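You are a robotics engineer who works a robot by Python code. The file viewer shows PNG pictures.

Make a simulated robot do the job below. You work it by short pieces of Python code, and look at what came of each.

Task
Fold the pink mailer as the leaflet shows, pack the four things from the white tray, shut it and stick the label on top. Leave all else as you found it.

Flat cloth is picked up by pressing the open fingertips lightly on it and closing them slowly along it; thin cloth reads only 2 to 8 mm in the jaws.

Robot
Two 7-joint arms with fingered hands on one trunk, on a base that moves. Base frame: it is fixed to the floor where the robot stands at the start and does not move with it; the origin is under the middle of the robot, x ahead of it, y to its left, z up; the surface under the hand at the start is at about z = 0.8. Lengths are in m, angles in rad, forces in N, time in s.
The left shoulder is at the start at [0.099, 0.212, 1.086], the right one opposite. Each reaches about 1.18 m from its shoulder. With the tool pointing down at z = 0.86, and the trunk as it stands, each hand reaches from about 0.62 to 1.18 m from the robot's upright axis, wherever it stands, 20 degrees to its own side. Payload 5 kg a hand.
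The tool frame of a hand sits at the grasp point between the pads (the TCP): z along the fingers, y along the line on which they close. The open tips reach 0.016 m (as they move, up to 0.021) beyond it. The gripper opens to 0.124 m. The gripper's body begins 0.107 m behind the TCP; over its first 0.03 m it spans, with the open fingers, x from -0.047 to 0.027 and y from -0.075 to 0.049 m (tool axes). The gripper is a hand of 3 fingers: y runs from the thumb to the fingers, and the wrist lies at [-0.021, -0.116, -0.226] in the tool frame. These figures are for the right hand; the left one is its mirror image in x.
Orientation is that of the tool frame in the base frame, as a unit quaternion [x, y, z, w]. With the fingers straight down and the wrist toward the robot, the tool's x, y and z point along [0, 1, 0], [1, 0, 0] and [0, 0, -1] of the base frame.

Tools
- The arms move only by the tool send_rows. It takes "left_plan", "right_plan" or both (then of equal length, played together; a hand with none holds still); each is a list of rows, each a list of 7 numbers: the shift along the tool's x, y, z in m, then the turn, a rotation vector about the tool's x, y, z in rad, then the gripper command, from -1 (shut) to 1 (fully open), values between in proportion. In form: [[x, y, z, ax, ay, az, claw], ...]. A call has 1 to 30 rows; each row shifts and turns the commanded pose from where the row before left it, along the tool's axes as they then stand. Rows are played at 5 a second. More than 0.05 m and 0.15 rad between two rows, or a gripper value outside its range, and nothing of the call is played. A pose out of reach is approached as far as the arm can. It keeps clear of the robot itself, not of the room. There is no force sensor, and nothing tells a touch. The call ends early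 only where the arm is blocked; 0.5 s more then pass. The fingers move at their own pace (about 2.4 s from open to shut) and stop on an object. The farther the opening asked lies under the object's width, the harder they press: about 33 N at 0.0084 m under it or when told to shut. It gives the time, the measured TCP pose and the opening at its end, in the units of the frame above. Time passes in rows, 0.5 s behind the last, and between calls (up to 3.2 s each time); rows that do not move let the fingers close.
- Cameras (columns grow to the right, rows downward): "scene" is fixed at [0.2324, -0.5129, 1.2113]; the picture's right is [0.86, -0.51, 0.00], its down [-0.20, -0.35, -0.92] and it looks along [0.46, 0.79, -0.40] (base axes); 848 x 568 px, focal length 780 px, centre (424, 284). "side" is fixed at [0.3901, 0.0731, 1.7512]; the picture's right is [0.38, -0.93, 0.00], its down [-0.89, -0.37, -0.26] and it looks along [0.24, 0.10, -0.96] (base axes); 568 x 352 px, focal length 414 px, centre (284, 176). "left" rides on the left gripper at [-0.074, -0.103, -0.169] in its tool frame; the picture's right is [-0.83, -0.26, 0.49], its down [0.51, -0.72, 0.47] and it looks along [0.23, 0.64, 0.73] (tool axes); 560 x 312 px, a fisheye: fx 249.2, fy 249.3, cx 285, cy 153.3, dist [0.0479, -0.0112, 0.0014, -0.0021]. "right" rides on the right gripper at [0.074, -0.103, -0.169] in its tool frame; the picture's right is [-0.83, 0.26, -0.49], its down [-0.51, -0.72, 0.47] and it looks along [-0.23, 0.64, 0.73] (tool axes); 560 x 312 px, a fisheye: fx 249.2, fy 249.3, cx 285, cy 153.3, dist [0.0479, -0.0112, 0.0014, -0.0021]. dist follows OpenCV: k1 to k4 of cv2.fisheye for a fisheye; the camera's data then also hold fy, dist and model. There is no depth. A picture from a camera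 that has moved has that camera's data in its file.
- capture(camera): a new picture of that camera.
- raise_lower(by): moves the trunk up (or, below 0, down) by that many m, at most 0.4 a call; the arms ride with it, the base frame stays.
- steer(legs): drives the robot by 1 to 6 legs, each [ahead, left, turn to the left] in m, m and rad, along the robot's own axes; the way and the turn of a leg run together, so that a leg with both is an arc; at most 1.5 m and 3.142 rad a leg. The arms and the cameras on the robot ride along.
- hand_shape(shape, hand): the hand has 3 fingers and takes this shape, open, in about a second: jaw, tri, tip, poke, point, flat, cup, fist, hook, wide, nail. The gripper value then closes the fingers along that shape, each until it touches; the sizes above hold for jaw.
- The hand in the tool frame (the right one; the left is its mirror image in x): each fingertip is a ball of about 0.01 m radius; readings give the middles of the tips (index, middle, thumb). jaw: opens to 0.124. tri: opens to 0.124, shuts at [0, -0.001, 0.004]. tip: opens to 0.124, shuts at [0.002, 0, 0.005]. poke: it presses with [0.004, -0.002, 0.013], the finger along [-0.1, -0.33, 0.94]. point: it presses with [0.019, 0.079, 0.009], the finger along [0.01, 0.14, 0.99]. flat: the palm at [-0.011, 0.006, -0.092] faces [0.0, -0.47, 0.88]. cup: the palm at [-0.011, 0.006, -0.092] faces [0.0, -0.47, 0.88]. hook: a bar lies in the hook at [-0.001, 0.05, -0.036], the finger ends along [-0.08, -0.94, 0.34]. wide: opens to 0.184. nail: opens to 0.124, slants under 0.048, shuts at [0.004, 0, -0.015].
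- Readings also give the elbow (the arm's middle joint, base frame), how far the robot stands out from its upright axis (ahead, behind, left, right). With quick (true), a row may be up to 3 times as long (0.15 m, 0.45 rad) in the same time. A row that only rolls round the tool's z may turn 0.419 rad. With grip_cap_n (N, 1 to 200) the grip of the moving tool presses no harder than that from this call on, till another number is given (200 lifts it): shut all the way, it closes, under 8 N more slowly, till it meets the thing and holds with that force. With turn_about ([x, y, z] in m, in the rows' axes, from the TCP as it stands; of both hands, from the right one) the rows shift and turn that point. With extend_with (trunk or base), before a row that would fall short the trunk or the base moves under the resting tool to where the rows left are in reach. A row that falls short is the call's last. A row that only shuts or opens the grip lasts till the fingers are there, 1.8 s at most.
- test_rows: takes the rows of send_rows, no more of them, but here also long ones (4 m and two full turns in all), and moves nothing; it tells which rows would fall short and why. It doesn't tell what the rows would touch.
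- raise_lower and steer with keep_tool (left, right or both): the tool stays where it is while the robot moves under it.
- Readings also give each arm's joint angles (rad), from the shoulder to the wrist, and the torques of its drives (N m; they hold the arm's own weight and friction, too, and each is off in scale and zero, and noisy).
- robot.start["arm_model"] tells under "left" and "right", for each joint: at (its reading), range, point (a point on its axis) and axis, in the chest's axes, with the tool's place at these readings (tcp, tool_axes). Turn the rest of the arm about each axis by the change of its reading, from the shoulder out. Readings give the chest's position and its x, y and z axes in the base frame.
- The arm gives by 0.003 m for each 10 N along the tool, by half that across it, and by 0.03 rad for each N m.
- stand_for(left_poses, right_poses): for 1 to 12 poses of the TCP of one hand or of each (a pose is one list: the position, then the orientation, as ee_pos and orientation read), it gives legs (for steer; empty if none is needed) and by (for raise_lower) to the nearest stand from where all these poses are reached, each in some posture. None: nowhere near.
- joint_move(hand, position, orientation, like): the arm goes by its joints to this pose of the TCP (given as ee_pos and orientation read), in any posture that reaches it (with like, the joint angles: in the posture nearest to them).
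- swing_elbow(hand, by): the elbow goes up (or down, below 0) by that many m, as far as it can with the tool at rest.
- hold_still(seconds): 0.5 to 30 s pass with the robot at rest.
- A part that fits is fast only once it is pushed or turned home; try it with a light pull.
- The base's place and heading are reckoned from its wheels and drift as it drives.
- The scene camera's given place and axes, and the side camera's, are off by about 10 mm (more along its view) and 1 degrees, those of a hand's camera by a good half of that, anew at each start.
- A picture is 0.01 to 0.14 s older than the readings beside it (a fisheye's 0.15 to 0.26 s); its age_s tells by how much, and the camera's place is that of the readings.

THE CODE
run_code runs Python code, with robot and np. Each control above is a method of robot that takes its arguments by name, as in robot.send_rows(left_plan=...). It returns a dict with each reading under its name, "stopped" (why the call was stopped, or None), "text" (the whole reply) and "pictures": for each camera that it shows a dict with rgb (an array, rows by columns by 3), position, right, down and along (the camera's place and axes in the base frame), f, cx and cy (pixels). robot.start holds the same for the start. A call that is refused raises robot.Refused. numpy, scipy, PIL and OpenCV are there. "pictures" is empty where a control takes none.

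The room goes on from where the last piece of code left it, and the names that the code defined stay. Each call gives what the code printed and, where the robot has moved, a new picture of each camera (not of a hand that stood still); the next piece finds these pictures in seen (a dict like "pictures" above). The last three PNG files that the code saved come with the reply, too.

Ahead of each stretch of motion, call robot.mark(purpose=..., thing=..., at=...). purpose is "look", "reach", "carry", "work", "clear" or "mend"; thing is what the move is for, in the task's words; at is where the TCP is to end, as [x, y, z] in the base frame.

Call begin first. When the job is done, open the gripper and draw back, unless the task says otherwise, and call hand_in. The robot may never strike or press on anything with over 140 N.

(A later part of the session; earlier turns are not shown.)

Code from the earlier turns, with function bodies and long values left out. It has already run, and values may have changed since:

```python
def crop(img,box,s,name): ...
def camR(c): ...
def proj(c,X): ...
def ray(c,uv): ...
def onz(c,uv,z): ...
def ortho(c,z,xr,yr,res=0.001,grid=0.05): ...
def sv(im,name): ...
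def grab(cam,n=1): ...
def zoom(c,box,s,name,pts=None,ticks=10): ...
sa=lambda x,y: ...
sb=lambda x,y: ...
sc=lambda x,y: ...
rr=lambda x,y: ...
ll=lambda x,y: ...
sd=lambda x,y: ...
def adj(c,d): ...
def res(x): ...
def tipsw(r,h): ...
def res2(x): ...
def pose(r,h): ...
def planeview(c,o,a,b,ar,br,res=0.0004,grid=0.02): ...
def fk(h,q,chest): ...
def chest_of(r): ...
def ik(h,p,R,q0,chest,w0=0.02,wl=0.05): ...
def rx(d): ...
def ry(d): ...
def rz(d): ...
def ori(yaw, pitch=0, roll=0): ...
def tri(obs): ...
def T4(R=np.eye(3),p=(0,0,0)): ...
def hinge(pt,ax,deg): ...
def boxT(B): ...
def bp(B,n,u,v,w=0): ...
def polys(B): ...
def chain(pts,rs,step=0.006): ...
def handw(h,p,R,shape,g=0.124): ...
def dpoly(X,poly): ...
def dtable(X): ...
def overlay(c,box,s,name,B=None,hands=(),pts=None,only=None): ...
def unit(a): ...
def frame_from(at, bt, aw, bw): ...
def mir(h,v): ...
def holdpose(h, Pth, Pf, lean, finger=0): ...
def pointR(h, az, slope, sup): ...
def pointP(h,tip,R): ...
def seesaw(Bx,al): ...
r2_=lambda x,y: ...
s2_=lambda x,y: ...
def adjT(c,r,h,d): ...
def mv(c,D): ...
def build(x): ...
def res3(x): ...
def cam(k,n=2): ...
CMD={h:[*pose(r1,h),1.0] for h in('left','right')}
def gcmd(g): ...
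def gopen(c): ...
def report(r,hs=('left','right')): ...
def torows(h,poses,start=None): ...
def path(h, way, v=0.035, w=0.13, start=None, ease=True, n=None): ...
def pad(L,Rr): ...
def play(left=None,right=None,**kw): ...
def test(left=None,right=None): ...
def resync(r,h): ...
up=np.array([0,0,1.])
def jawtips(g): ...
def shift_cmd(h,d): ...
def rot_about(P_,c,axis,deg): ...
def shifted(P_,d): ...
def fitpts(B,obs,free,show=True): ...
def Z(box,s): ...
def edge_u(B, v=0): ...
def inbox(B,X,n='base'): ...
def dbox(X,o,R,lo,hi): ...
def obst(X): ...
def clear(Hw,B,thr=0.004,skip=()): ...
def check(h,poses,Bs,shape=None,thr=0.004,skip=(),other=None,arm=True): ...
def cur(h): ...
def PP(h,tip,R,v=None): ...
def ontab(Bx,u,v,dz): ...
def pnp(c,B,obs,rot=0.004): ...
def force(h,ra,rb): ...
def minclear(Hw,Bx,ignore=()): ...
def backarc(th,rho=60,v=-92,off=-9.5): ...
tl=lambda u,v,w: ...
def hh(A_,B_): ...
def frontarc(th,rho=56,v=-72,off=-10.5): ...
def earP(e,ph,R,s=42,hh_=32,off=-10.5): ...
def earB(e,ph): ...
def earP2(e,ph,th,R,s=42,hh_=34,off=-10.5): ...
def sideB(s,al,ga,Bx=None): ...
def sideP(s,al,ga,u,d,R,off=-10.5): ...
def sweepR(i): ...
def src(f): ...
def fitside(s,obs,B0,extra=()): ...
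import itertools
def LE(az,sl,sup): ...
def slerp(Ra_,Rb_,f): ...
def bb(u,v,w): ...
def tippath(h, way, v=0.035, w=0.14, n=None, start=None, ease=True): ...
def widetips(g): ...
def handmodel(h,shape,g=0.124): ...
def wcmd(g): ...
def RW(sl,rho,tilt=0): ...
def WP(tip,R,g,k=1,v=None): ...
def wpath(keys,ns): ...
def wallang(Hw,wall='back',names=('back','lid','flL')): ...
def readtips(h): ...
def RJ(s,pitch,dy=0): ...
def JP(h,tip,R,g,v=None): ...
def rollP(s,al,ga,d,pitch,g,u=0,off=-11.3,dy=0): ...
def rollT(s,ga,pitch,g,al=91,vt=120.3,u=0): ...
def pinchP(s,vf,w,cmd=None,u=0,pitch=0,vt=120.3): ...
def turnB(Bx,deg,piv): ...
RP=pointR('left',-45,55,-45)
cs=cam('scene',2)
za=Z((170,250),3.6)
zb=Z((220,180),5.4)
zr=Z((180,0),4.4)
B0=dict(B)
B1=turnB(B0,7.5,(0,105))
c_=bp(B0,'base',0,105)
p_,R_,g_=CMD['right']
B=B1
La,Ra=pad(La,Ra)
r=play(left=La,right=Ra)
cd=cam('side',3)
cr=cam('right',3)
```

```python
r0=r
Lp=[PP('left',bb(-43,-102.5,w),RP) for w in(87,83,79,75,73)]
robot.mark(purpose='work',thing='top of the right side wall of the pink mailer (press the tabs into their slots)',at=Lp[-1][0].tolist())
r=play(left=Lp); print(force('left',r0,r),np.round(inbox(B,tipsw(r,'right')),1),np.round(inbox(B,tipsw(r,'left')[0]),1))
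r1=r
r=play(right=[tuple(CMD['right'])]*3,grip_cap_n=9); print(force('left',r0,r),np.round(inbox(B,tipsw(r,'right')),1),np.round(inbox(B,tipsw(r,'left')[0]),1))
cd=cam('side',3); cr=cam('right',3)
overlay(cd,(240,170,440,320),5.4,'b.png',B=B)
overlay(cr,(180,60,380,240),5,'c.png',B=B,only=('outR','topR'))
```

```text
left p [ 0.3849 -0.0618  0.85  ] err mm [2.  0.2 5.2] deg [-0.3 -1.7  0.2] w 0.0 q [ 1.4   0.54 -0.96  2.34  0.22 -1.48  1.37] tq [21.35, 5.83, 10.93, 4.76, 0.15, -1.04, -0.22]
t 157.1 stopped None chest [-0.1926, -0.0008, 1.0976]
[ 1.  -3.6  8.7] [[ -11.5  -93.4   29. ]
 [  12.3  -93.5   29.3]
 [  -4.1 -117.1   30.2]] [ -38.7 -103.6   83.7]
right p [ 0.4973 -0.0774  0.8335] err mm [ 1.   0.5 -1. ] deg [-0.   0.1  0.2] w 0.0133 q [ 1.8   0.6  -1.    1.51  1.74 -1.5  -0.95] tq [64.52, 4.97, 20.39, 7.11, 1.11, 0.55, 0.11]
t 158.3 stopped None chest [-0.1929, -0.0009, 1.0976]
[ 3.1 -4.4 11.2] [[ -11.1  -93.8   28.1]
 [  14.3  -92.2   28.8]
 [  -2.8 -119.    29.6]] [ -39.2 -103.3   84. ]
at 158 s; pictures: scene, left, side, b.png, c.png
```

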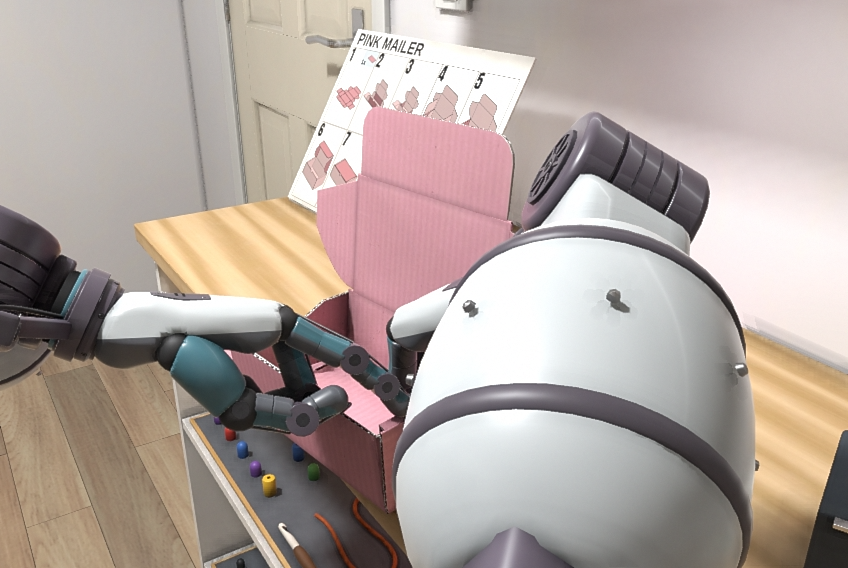

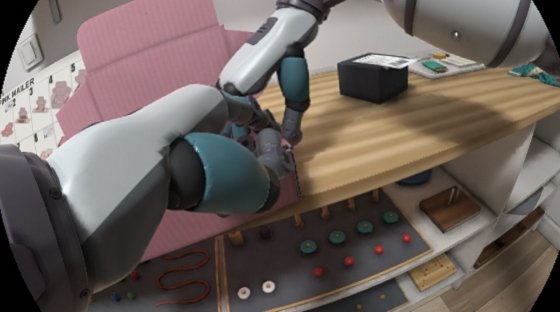

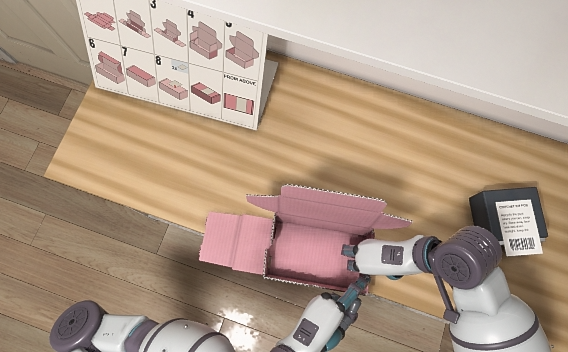

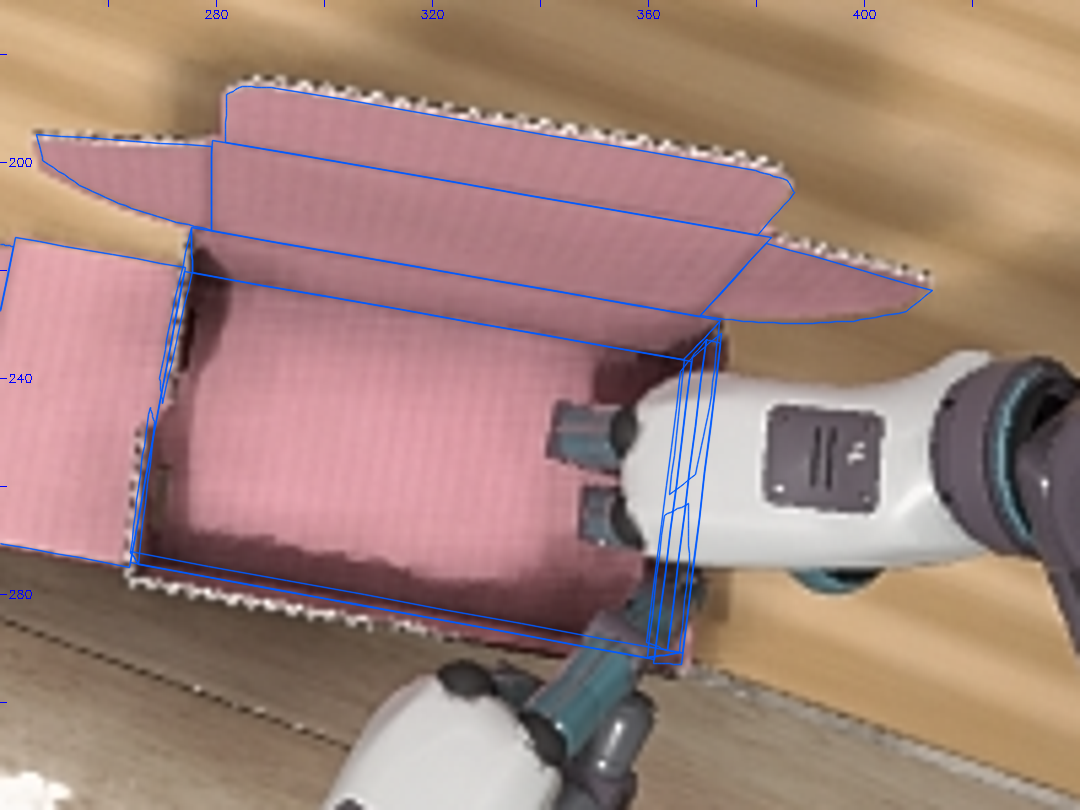

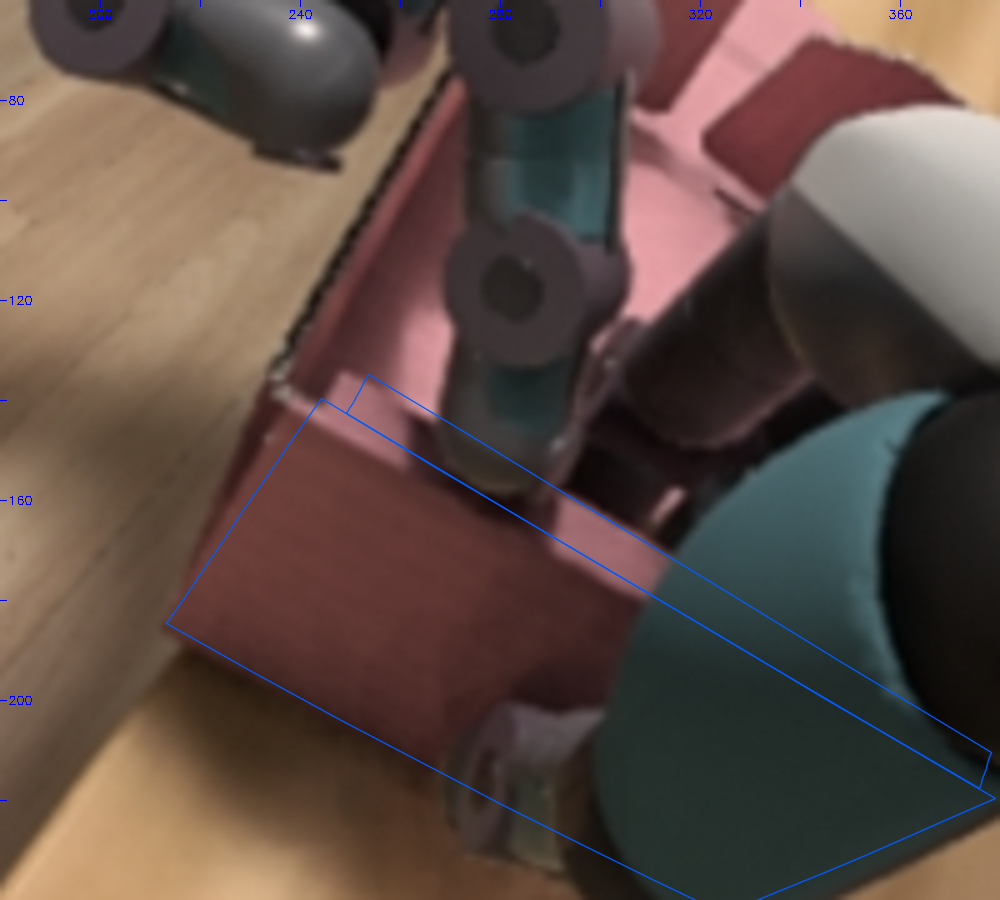

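```python
Lp=[PP('left',bb(-45,-102,w),RP) for w in(69,65,62)]
r=play(left=Lp); print(force('left',r0,r),np.round(inbox(B,tipsw(r,'right')),1),np.round(inbox(B,tipsw(r,'left')[0]),1))
cd=cam('side',3); cr=cam('right',3); cs=cam('scene',3)
overlay(cs,(340,390,440,520),8,'b.png',B=B,only=('outR','topR'))
overlay(cr,(180,60,380,240),5,'c.png',B=B,only=('outR','topR'))
```

```text
left p [ 0.3812 -0.0608  0.838 ] err mm [0.4 1.1 4.2] deg [-0.5 -2.4  0.5] w 0.119 q [ 1.37  0.54 -0.97  2.34  0.18 -1.46  1.38] tq [29.84, 0.8, 18.24, 8.53, -1.59, 1.46, -0.02]
t 159.5 stopped None chest [-0.193, -0.0007, 1.0975]
[ 0.4 -1.1 -2.1] [[ -11.3  -93.4   27.7]
 [  13.8  -92.6   29. ]
 [  -2.7 -120.6   28.4]] [-51.1 -96.2  63.5]
at 160 s; pictures: scene, left, side, b.png, c.png
```

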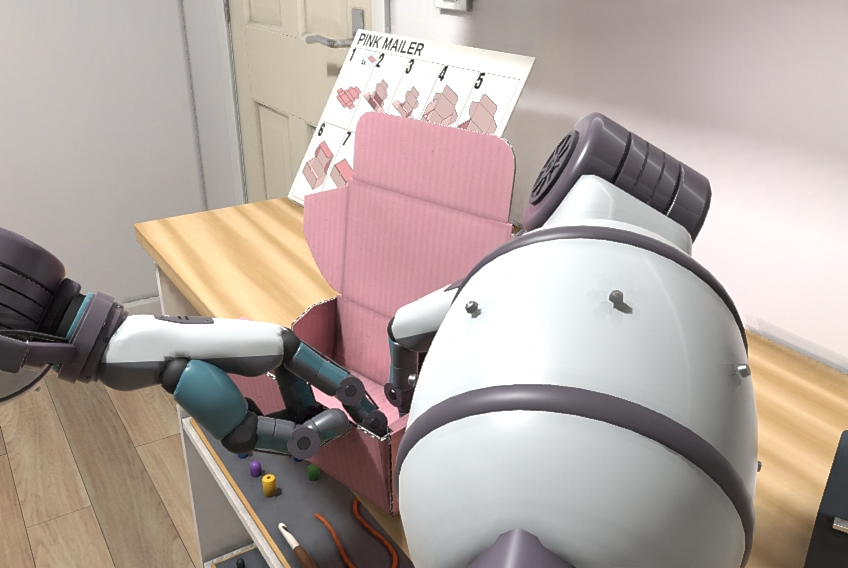

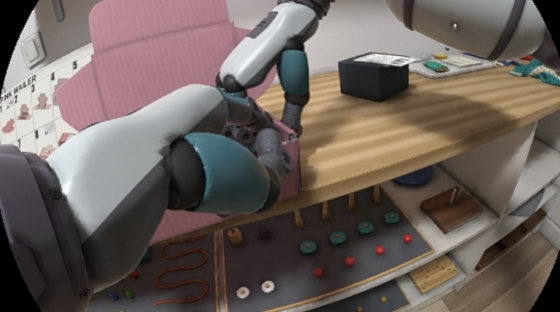

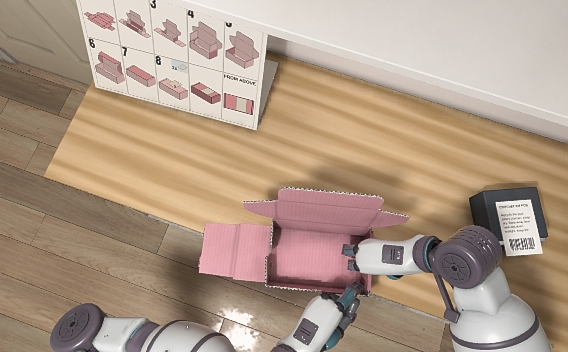

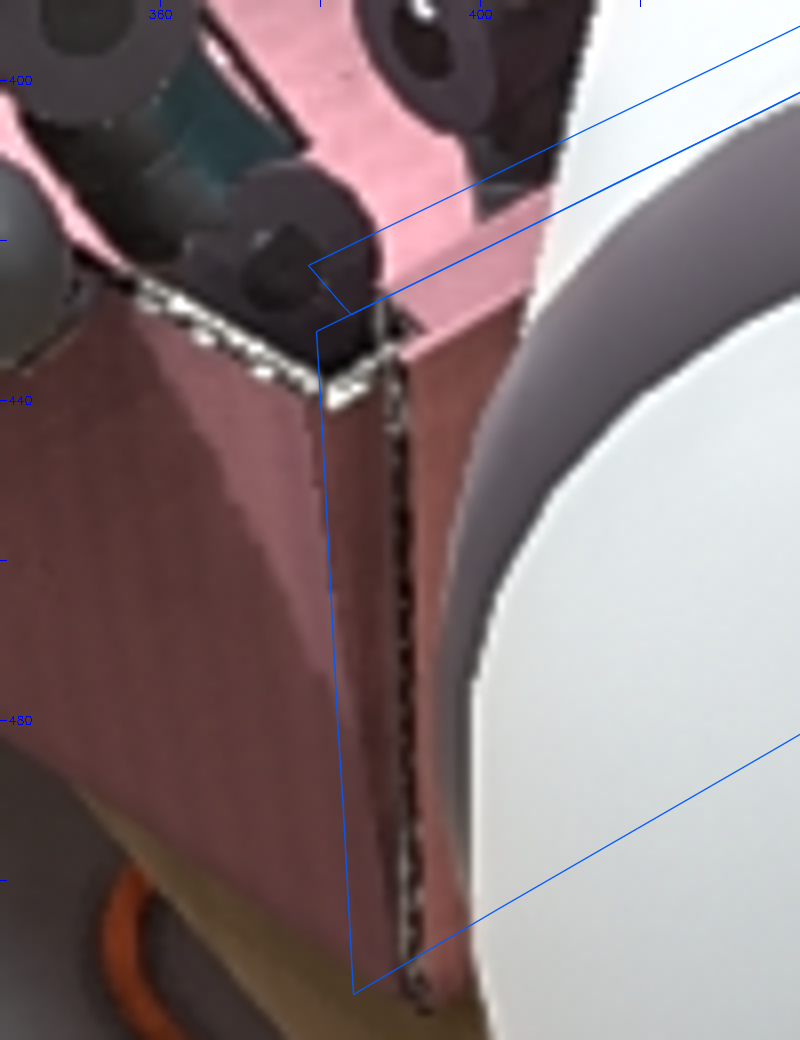

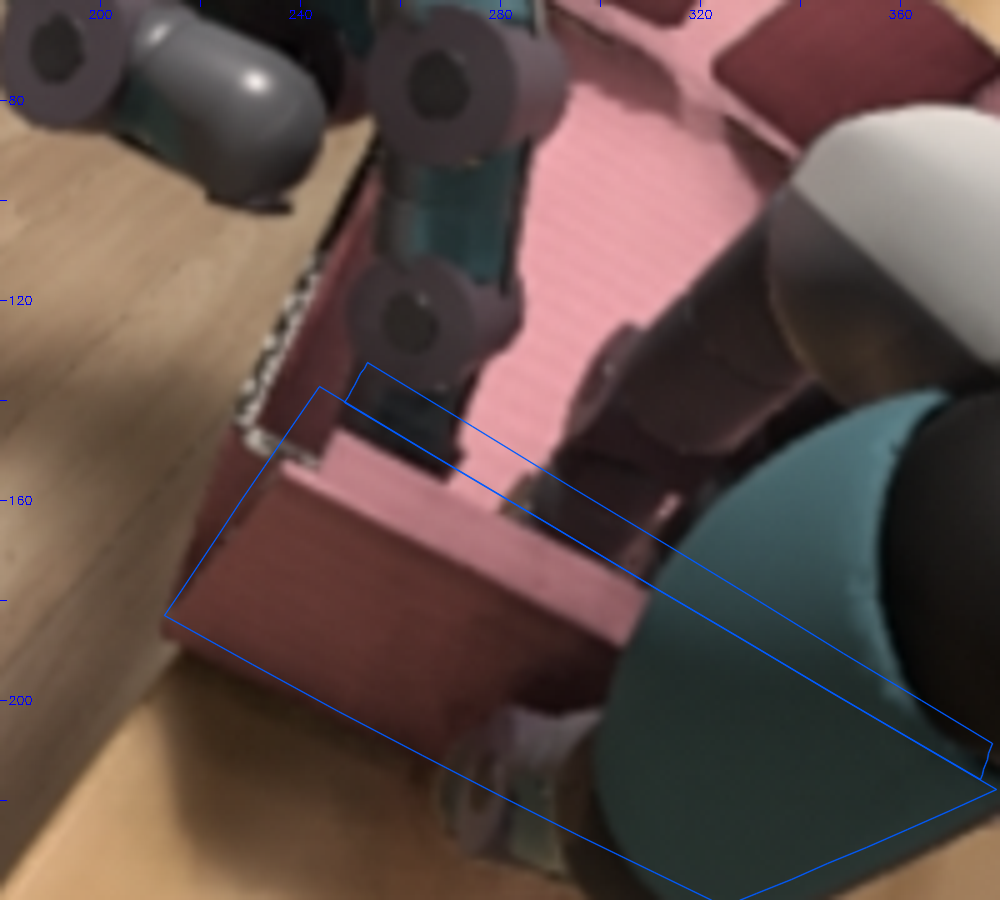

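```python
Lp=[PP('left',bb(u,v,w),RP) for u,v,w in((-48,-97,70),(-49,-96,82),(-48,-97,94),(-46,-100,100))]
robot.mark(purpose='mend',thing='top of the right side wall of the pink mailer (fingertip slipped off)',at=Lp[-1][0].tolist())
r=play(left=Lp); print(np.round(inbox(B,tipsw(r,'right')),1),np.round(inbox(B,tipsw(r,'left')[0]),1))
cd0=cam('side',3); cr0=cam('right',3)
robot.mark(purpose='work',thing='right side wall of the pink mailer (check that the tabs hold)',at=CMD['right'][0].tolist())
p_,R_,_=CMD['right']
r=play(right=[(p_,R_,gcmd(0.022))]*2); print(np.round(inbox(B,tipsw(r,'right')),1))
```

```text
left p [ 0.3798 -0.0607  0.8707] err mm [ 0.4 -0.5 -1.1] deg [-0.  -0.1  0.2] w 0.0 q [ 1.43  0.52 -0.93  2.35  0.29 -1.55  1.36] tq [28.37, 2.06, 16.61, 7.41, -1.01, 1.21, -0.06]
t 160.9 stopped None chest [-0.1922, -0.0011, 1.0978]
[[ -10.7  -93.7   28.1]
 [  14.5  -91.9   29. ]
 [  -2.2 -121.    28.8]] [ -44.9 -100.6   98.7]
right p [ 0.4966 -0.0774  0.8332] err mm [ 0.3  0.5 -1.3] deg [-0.1  0.1  0.2] w 0.0213 q [ 1.8   0.6  -1.    1.51  1.74 -1.5  -0.95] tq [62.66, 4.71, 17.79, 6.29, 0.62, 0.47, 0.0]
t 162.7 stopped None chest [-0.1924, -0.0008, 1.0978]
[[ -11.8  -88.6   27.7]
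 [  13.3  -86.6   28.1]
 [  -3.6 -124.2   28.4]]
at 163 s; pictures: scene, right, left, side
```

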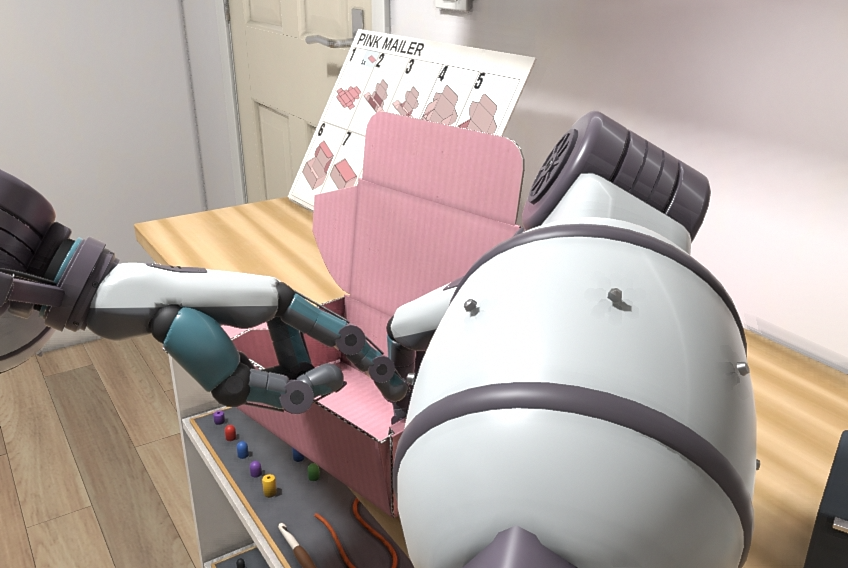

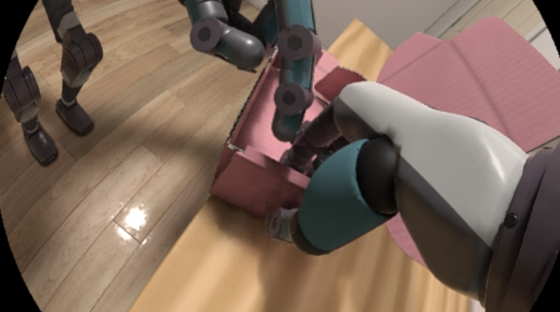

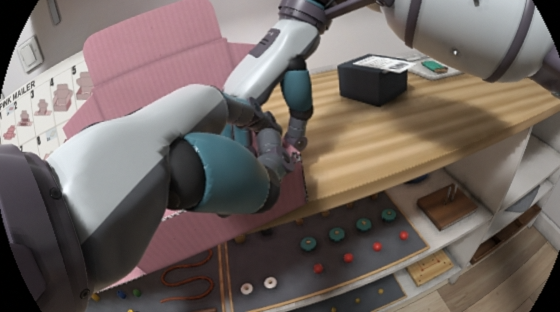

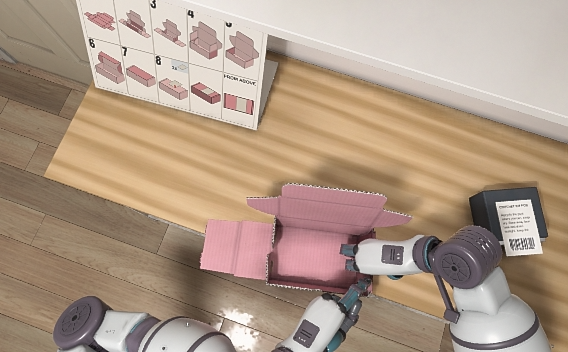

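```python
cd=cam('side',3); cr=cam('right',3); cs=cam('scene',3)
sv(np.hstack([zoom(cd0,(325,215,385,305),9,None),zoom(cd,(325,215,385,305),9,None)]),'a.png')
sv(np.hstack([zoom(cr0,(205,90,330,215),4.4,None),zoom(cr,(205,90,330,215),4.4,None)]),'b.png')
overlay(cd,(190,170,440,320),4.4,'c.png',B=B)
```

```text
at 163 s; pictures: a.png, b.png, c.png
```

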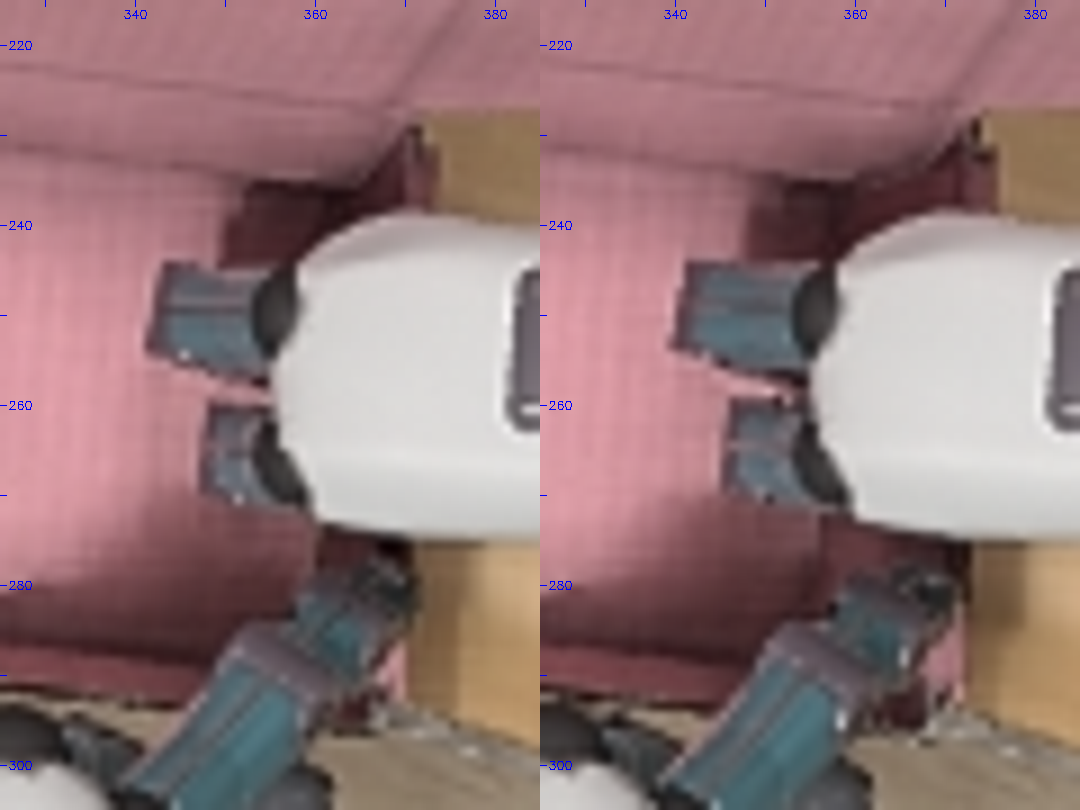

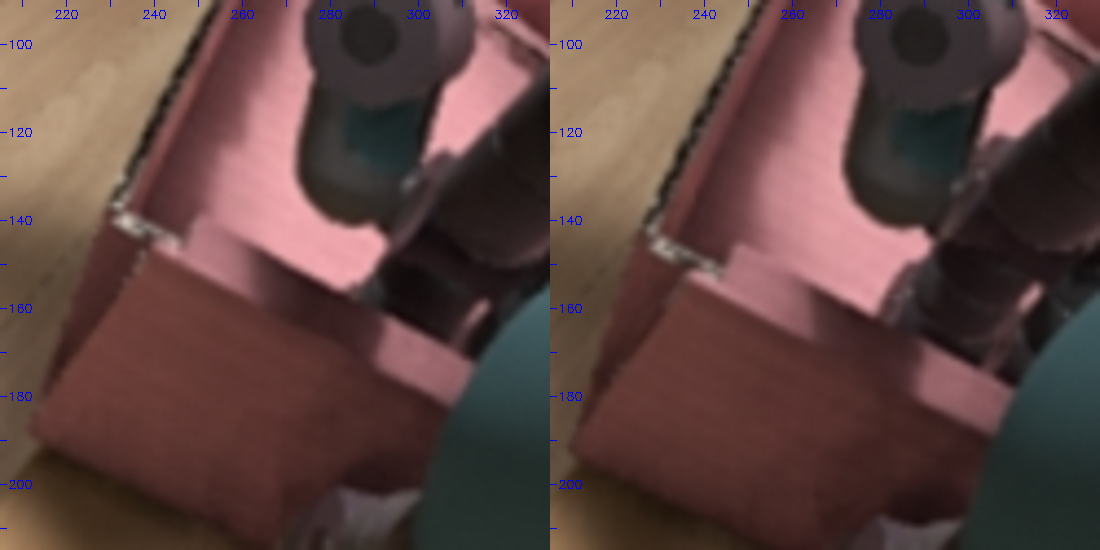

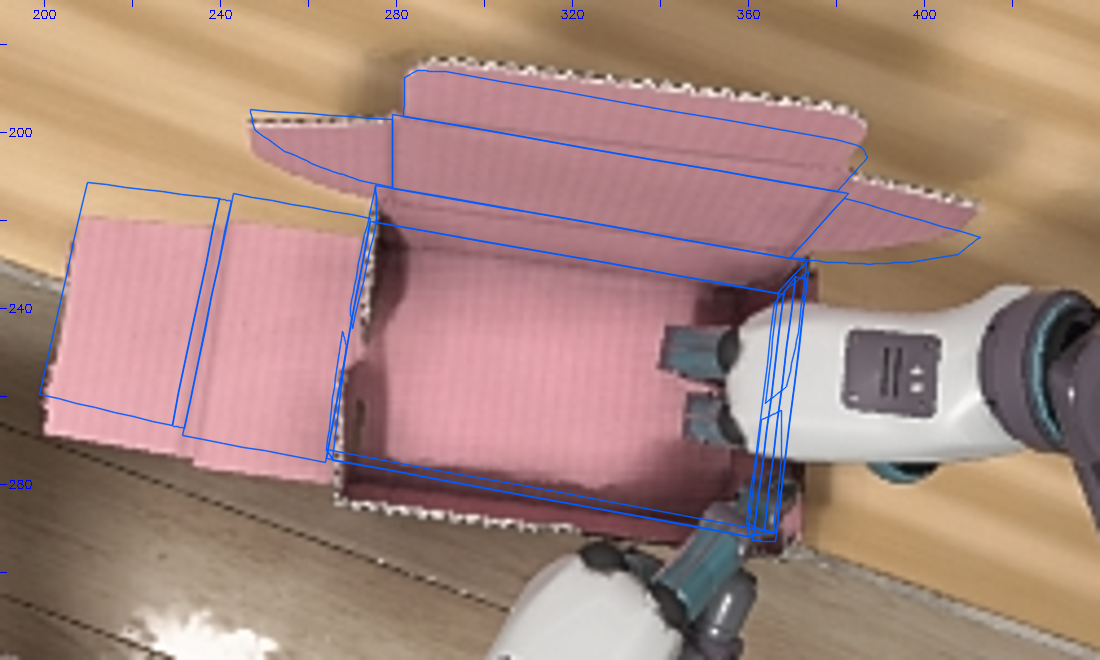

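```python
zc=Z((190,170),4.4)
Bf=fitpts(dict(B,front=82,back=82,outR=88),[(cd,'inL',(-55.5,258.5),zc(44,434)),(cd,'inL',(55.5,258.5),zc(81,216)),(cd,'front',(-134.5,105),zc(337,501)),(cd,'front',(-134.5,-105),zc(780,553)),(cd,'flL',(224,160.5),zc(247,122)),(cd,'flR',(224,-160.5),zc(977,206)),(cd,'base',(-32.3,102),zc(360,416)),(cs,'base',(-61.3,-105),np.array([392,516.]))],['x','y','yaw','front','back'])
overlay(cd,(190,170,440,320),4.4,'c.png',B=Bf)
print(np.round(inbox(Bf,tipsw(r,'right')),1))
Bs=dict(B,front=83,back=83)
Vp=np.concatenate(list(handw('right',CMD['right'][0],CMD['right'][1],'jaw',0.008).values()))
out=[]
for u,az,sl,sup in itertools.product((-46,-38,38,46),(-65,-80,-95,-110),(25,35,45,55,65),(-150,-120,-90,-60,-30,0,30,60,90)):
    R=pointR('left',az+B['yaw'],sl,sup); P_=PP('left',bb(u,-92,11),R); Hw=handw('left',P_[0],R,'point')
    V=np.concatenate(list(Hw.values()))[::2]; d=(np.linalg.norm(V[:,None,:3]-Vp[None,::2,:3],axis=-1)-V[:,None,3]-Vp[None,::2,3]).min()*1000
    if d<2: continue
    m=minclear(Hw,Bs,('index/inR','index/efR','index/ebR','index/outR','index/base','index/table','index/front','index/back'))
    m2=minclear({'index':Hw['index']},Bs,('index/inR','index/efR','index/ebR','index/outR','index/base','index/table'))
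    out.append((round(min(m[0],d,m2[0]+3),1),m,m2[0],round(d),u,az,sl,sup))
for o in sorted(out,key=lambda o:-o[0])[:16]: print(o)
```

```text
{'x': 0.4739, 'y': 0.0281, 'yaw': 15.1, 'front': 82.6, 'back': 82.1} res [0.5 0.3 0.6 2.  0.2 0.7 1.8 1.6]
[[ -13.   -83.7   27.7]
 [  12.2  -83.2   28.1]
 [  -6.8 -119.8   28.4]]
(9.0, (9.0, 'thumb/front'), 10.2, 10, -38, -65, 65, -120)
(8.2, (8.2, 'palm/efL'), 13.0, 9, 38, -95, 55, -30)
(7.1, (7.1, 'thumb/front'), 5.0, 9, -46, -95, 65, -90)
(6.8, (6.8, 'palm/front'), 5.4, 11, -38, -65, 45, -150)
(6.8, (6.8, 'palm/lid'), 5.0, 8, 46, -95, 65, -30)
(5.2, (5.2, 'palm/back'), 7.5, 9, 38, -110, 45, 0)
(5.2, (5.2, 'palm/lid'), 5.0, 6, 46, -80, 65, -60)
(5.1, (5.1, 'wrist/flL'), 5.0, 16, -46, -80, 55, -120)
(np.float64(4.1), (8.3, 'palm/back'), 3.8, 4, 38, -110, 25, 30)
(np.float64(3.9), (6.3, 'wrist/flL'), 8.4, 4, -38, -65, 55, -150)
(3.8, (3.8, 'palm/back'), 5.0, 16, 46, -95, 55, -30)
(3.5, (10.9, 'palm/front'), 0.5, 5, -46, -65, 55, -150)
(np.float64(3.2), (5.2, 'palm/front'), 5.0, 3, 46, -95, 45, 0)
(np.float64(3.1), (10.6, 'palm/back'), 10.0, 3, 38, -110, 55, 0)
(np.float64(3.0), (14.8, 'palm/lid'), 13.0, 3, 38, -95, 65, -30)
(np.float64(2.9), (6.0, 'wrist/flL'), 5.0, 3, -46, -80, 65, -120)
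at 163 s; pictures: c.png
```

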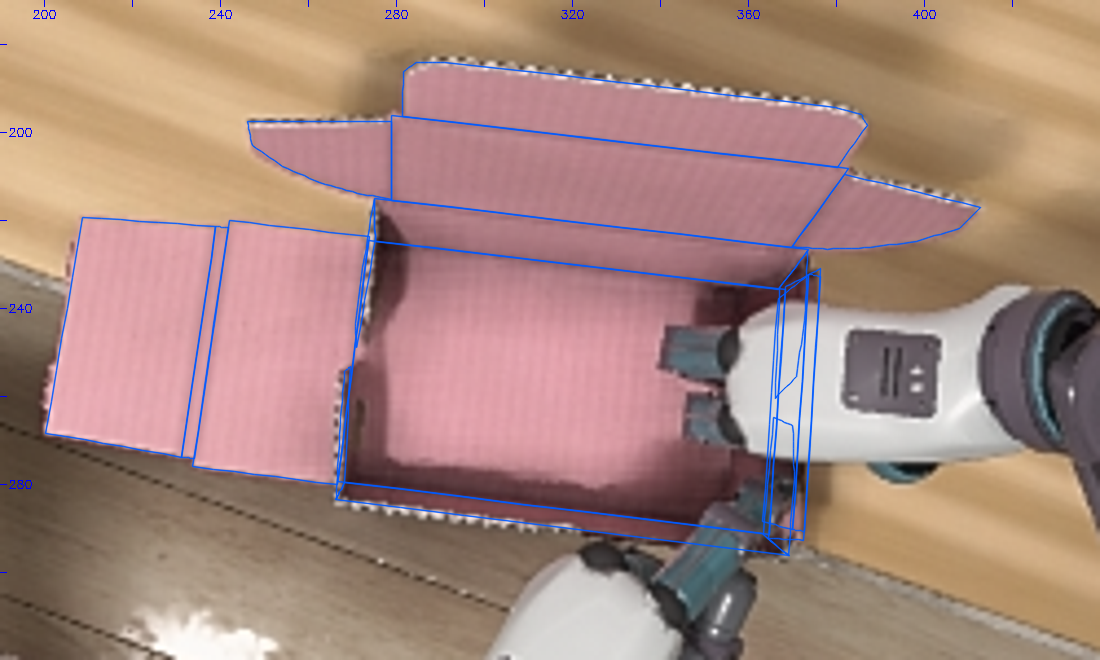

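```python
B=dict(Bf,outR=89,topR=65,inR=105)
def TP(s,vt,wt,pitch,dist,cmd,u=0):
    # jaw pose from the thumb tip's place; dist = distance of the tips' middles in mm
    sg=1 if s=='L' else -1; R=RJ(s,pitch); return (bb(u+(-4),sg*vt,wt)-R@np.array([0,-dist/2000,0.0045]),R,cmd)
c22=gcmd(0.022)
Ra=path('right',[TP('R',119.8,28,20,37,c22,u=-3)],n=4)
Hr=handw('right',Ra[-1][0],Ra[-1][1],'jaw',0.016); print(np.round(inbox(B,Ra[-1][0]+jawtips(0.016)@Ra[-1][1].T),1))
Vp=np.concatenate(list(Hr.values())); out=[]
for u,az,sl,sup in itertools.product((32,40),(-85,-95,-105),(50,58,66),(-70,-50,-30,-10)):
    R=pointR('left',az+B['yaw'],sl,sup); P_=PP('left',bb(u,-92,8),R); Hw=handw('left',P_[0],R,'point')
    V=np.concatenate(list(Hw.values()))[::2]; d=(np.linalg.norm(V[:,None,:3]-Vp[None,::2,:3],axis=-1)-V[:,None,3]-Vp[None,::2,3]).min()*1000
    m=minclear(Hw,dict(B,back=88,front=88),('index/inR','index/efR','index/ebR','index/outR','index/base','index/table'))
    out.append((round(min(m[0],d),1),m,round(d),u,az,sl,sup))
for o in sorted(out,key=lambda o:-o[0])[:8]: print(o)
```

```text
[[ -15.   -85.8   39.8]
 [   9.   -85.    40.4]
 [  -7.  -119.8   28. ]]
(np.float64(7.6), (11.7, 'palm/lid'), 8, 32, -105, 58, -10)
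(7.1, (7.1, 'middle/base'), 12, 32, -105, 50, -10)
(np.float64(6.4), (9.5, 'middle/base'), 6, 32, -95, 58, -30)
(5.4, (5.4, 'palm/lid'), 8, 40, -95, 66, -30)
(4.1, (4.1, 'palm/back'), 13, 40, -95, 58, -30)
(4.0, (4.0, 'palm/lid'), 8, 40, -85, 66, -50)
(3.8, (3.8, 'palm/back'), 6, 40, -105, 58, -10)
(np.float64(3.5), (9.6, 'thumb/front'), 3, 40, -85, 66, -30)
at 163 s; pictures: none, as the robot has not moved
```

```python
RK=pointR('left',-102+B['yaw'],55,-16)
La=tippath('left',[PP('left',bb(-42,-75,115),RP,0.02),PP('left',bb(-10,-10,130),slerp(RP,RK,0.55)),PP('left',bb(33,-25,105),RK),PP('left',bb(34,-58,40),RK,0.025),PP('left',bb(34,-70,14),RK,0.015)])
Lb=[PP('left',bb(34,v,w),RK) for v,w in((-79,13.5),(-87,13.5),(-92,13),(-93,8),(-93,3),(-93,-1))]
check('left',La,B,thr=0.01,other=Hr); check('left',Lb[:4],dict(B,inR=115),thr=0.01,other=Hr)
Hl=handw('left',*Lb[3][:2],'point')
Rb=[TP('R',120,w,p_,37,c22,u=-3) for w,p_ in((38,23),(50,28),(62,33),(72,37))]
Rc=[TP('R',120,75,37,30,-1.0,u=-3),TP('R',120,76,37,22,-1.0,u=-3)]
for P_,g in [(p,0.016) for p in Rb]+[(Rc[0],0.009),(Rc[1],0.001)]:
    Hx=handw('right',P_[0],P_[1],'jaw',g); V=np.concatenate(list(Hx.values())); O=np.concatenate(list(Hl.values()))
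    print(np.round(inbox(B,Hx['index'][-1,:3])),np.round(inbox(B,Hx['thumb'][-1,:3])),round((np.linalg.norm(V[:,None,:3]-O[None,:,:3],axis=-1)-V[:,None,3]-O[None,:,3]).min()*1000),clear(Hx,dict(B,inR=115),0.004))
print(len(La))
```

```text
left 11 {'index/other': (5.6, 1), 'index/base': (2.5, 10), 'index/table': (4.5, 10), 'index/inR': (9.9, 10)}
   q range [ 1.37  0.54 -0.91  2.    0.32 -1.55  0.89] [ 1.45  0.78 -0.67  2.37  1.1  -1.12  1.36]
left 4 {'index/table': (-1.5, 3), 'index/base': (-3.5, 3), 'index/ebR': (0.5, 3), 'index/inR': (-1.8, 3), 'index/other': (7.0, 2), 'thumb/other': (4.3, 3), 'index/outR': (4.1, 3)}
   q range [ 1.35  0.6  -0.75  1.97  0.92 -1.15  0.88] [ 1.36  0.63 -0.73  1.99  0.95 -1.14  0.89]
[-15. -87.  52.] [  -7. -120.   38.] 10 {'thumb/efR': 3.6, 'thumb/outR': -0.7}
[-15. -88.  66.] [  -7. -120.   50.] 20 {'thumb/efR': 3.8, 'thumb/outR': -0.9}
[-15. -90.  81.] [  -7. -120.   62.] 29 {'index/topR': 3.7, 'index/inR': 3.7, 'thumb/outR': -1.1, 'thumb/topR': 3.9}
[-15. -91.  93.] [  -7. -120.   72.] 37 {'thumb/outR': -1.3, 'thumb/topR': -1.2}
[-15. -97.  92.] [  -7. -120.   75.] 40 {'thumb/outR': -1.2, 'thumb/topR': -1.2}
[ -15. -103.   88.] [  -7. -120.   76.] 42 {'index/topR': 0.4, 'index/inR': 0.4, 'middle/topR': 1.3, 'middle/inR': 1.3, 'thumb/outR': -1.0, 'thumb/topR': -1.0}
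11
at 163 s; pictures: none, as the robot has not moved
```

```python
robot.mark(purpose='reach',thing='foot of the right inner wall of the pink mailer',at=Lb[2][0].tolist())
r=play(left=La,right=[tuple(CMD['right'])]*2+Ra); print(np.round(inbox(B,tipsw(r,'right')),1),np.round(inbox(B,tipsw(r,'left')),1))
cd=cam('side',3); cs=cam('scene',2); cl=cam('left',2)
overlay(cd,(240,170,440,320),5.4,'b.png',B=B)
overlay(cs,(220,260,560,540),3.2,'a.png',B=B)
```

```text
left p [0.4558 0.0038 0.8021] err mm [1.5 0.1 0. ] deg [0.2 0.1 0. ] w 0.0 q [ 1.37  0.66 -0.76  2.    0.97 -1.12  0.89] tq [31.37, 7.84, 19.27, 9.07, -0.14, 1.88, -0.08]
right p [ 0.494  -0.075   0.8394] err mm [-0.2 -0.9 -0.8] deg [0.2 0.1 0. ] w 0.0209 q [ 1.67  0.59 -0.84  1.42  1.98 -1.48 -1.14] tq [61.53, 6.13, 18.06, 8.61, 1.31, 0.74, -0.16]
t 165.5 stopped None chest [-0.1922, -0.0009, 1.0973]
[[ -15.4  -79.8   42.1]
 [   6.9  -80.1   42.2]
 [  -6.5 -116.5   30.2]] [[ 34.7 -70.2  14. ]
 [ -8.7  29.1  50.4]
 [  6.1 -37.3  41.8]]
at 166 s; pictures: scene, right, left, side, b.png, a.png
```

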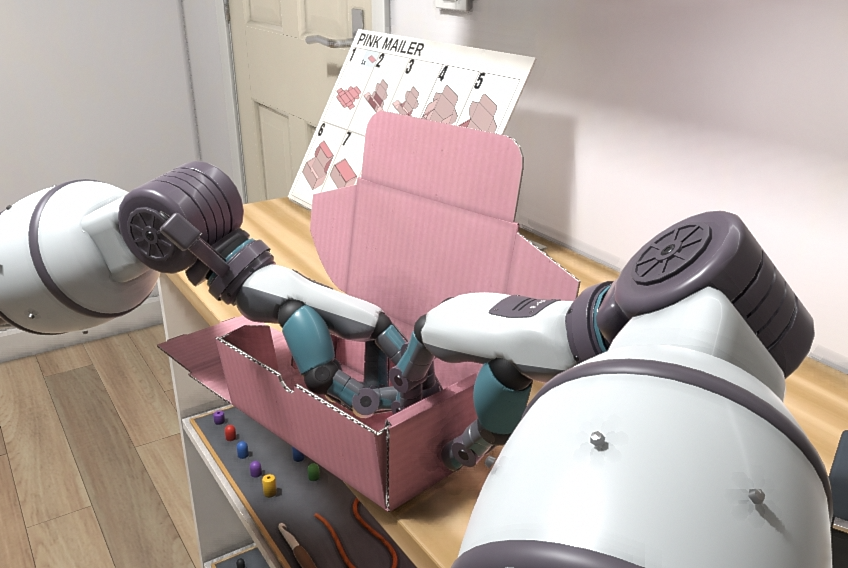

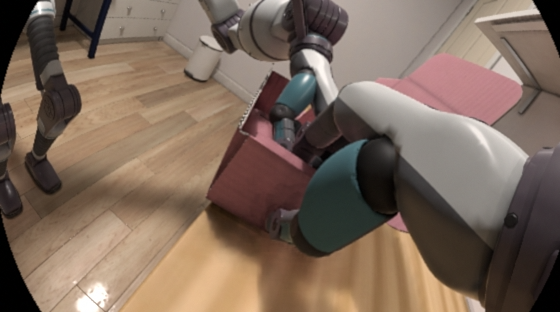

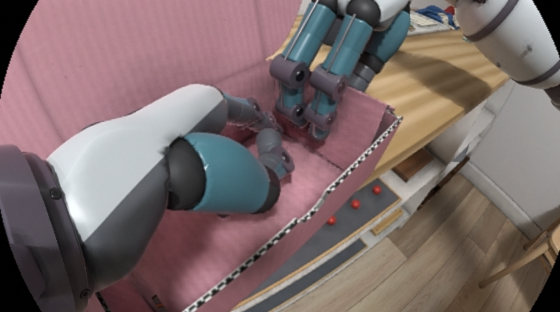

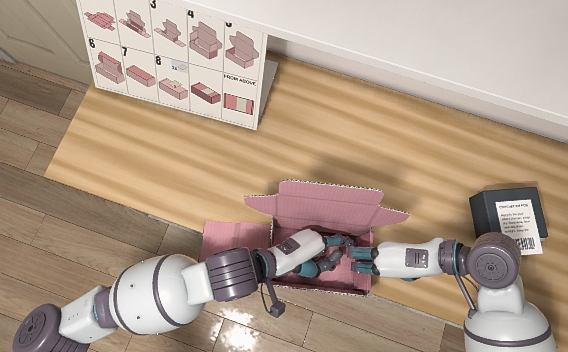

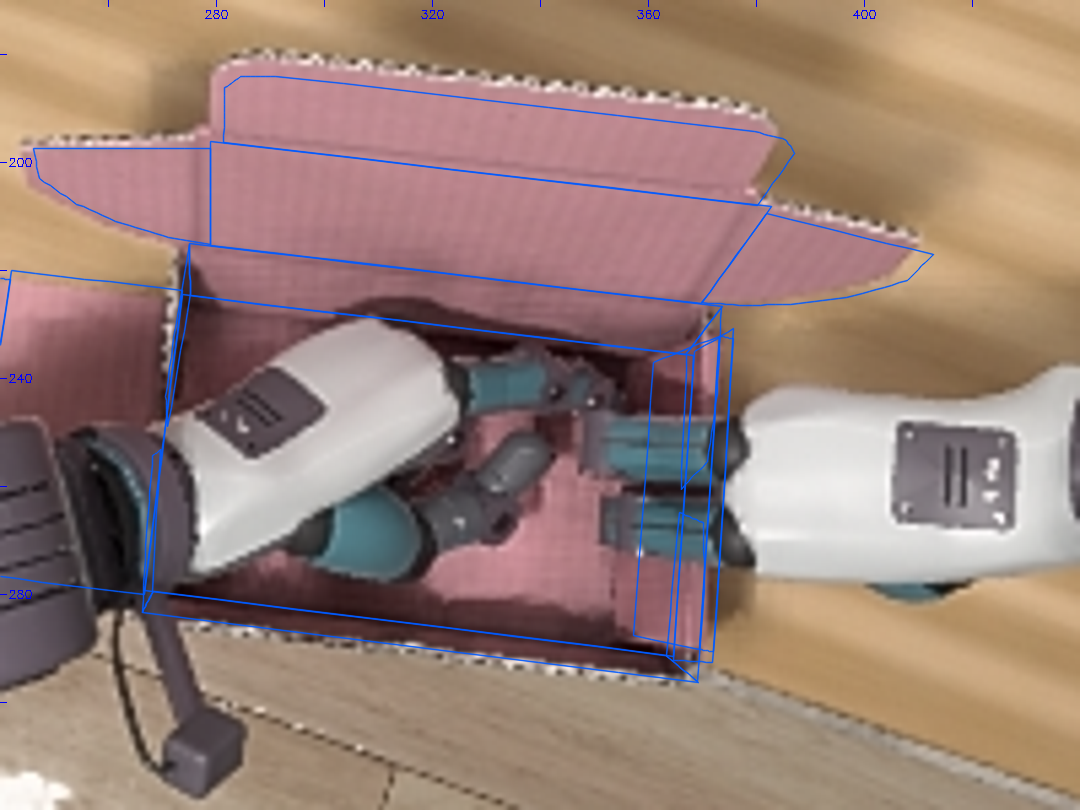

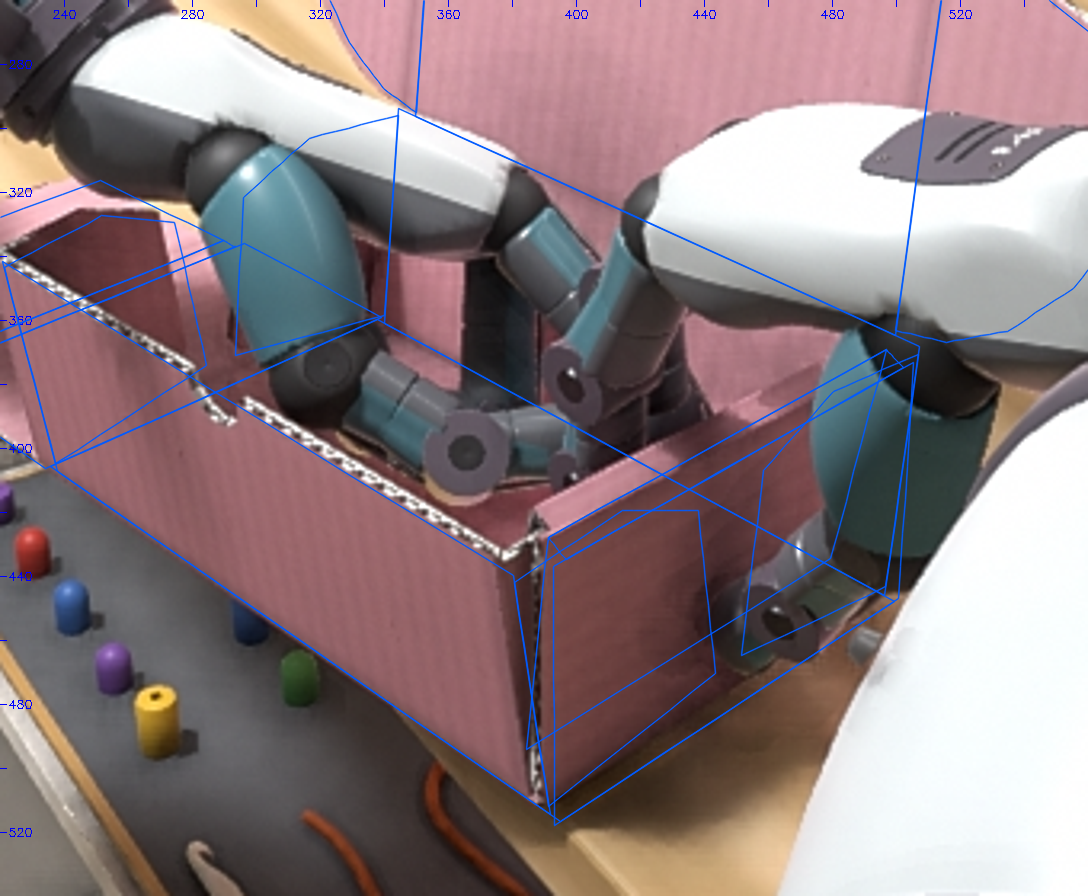

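```python
Lb=[PP('left',bb(34,v,w),RK) for v,w in((-78,12.5),(-86,12),(-91,12),(-92.5,8),(-92.5,3),(-92.5,-1))]
robot.mark(purpose='work',thing='right inner wall of the pink mailer (press it out against the ears)',at=Lb[-1][0].tolist())
r0=r
r=play(left=Lb); print(force('left',r0,r),np.round(inbox(B,tipsw(r,'right')),1),np.round(inbox(B,tipsw(r,'left')),1))
cd=cam('side',3); cs=cam('scene',2); cl=cam('left',3)
Bx=dict(B,outR=91,topR=65,inR=116)
overlay(cl,(240,60,420,220),6,'b.png',B=Bx,only=('inR','base'))
overlay(cs,(220,260,560,540),3.2,'a.png',B=Bx,only=('outR','topR','base','front'))
```

```text
left p [ 0.4606 -0.0176  0.7943] err mm [0.5 0.5 7.2] deg [-0.7 -1.6  0.2] w 0.0 q [ 1.37  0.63 -0.78  1.98  0.91 -1.08  0.9 ] tq [24.57, 7.46, 11.87, 5.79, -0.14, -0.53, -0.14]
t 167.4 stopped None chest [-0.1949, -0.0009, 1.0981]
[-2.8  3.5 11.6] [[ -15.4  -83.3   41.9]
 [   7.6  -83.5   41.2]
 [  -7.2 -127.6   27.2]] [[ 35.7 -93.9  10.4]
 [-11.    8.3  41.9]
 [  4.2 -58.1  35.1]]
at 167 s; pictures: scene, right, left, side, b.png, a.png
```

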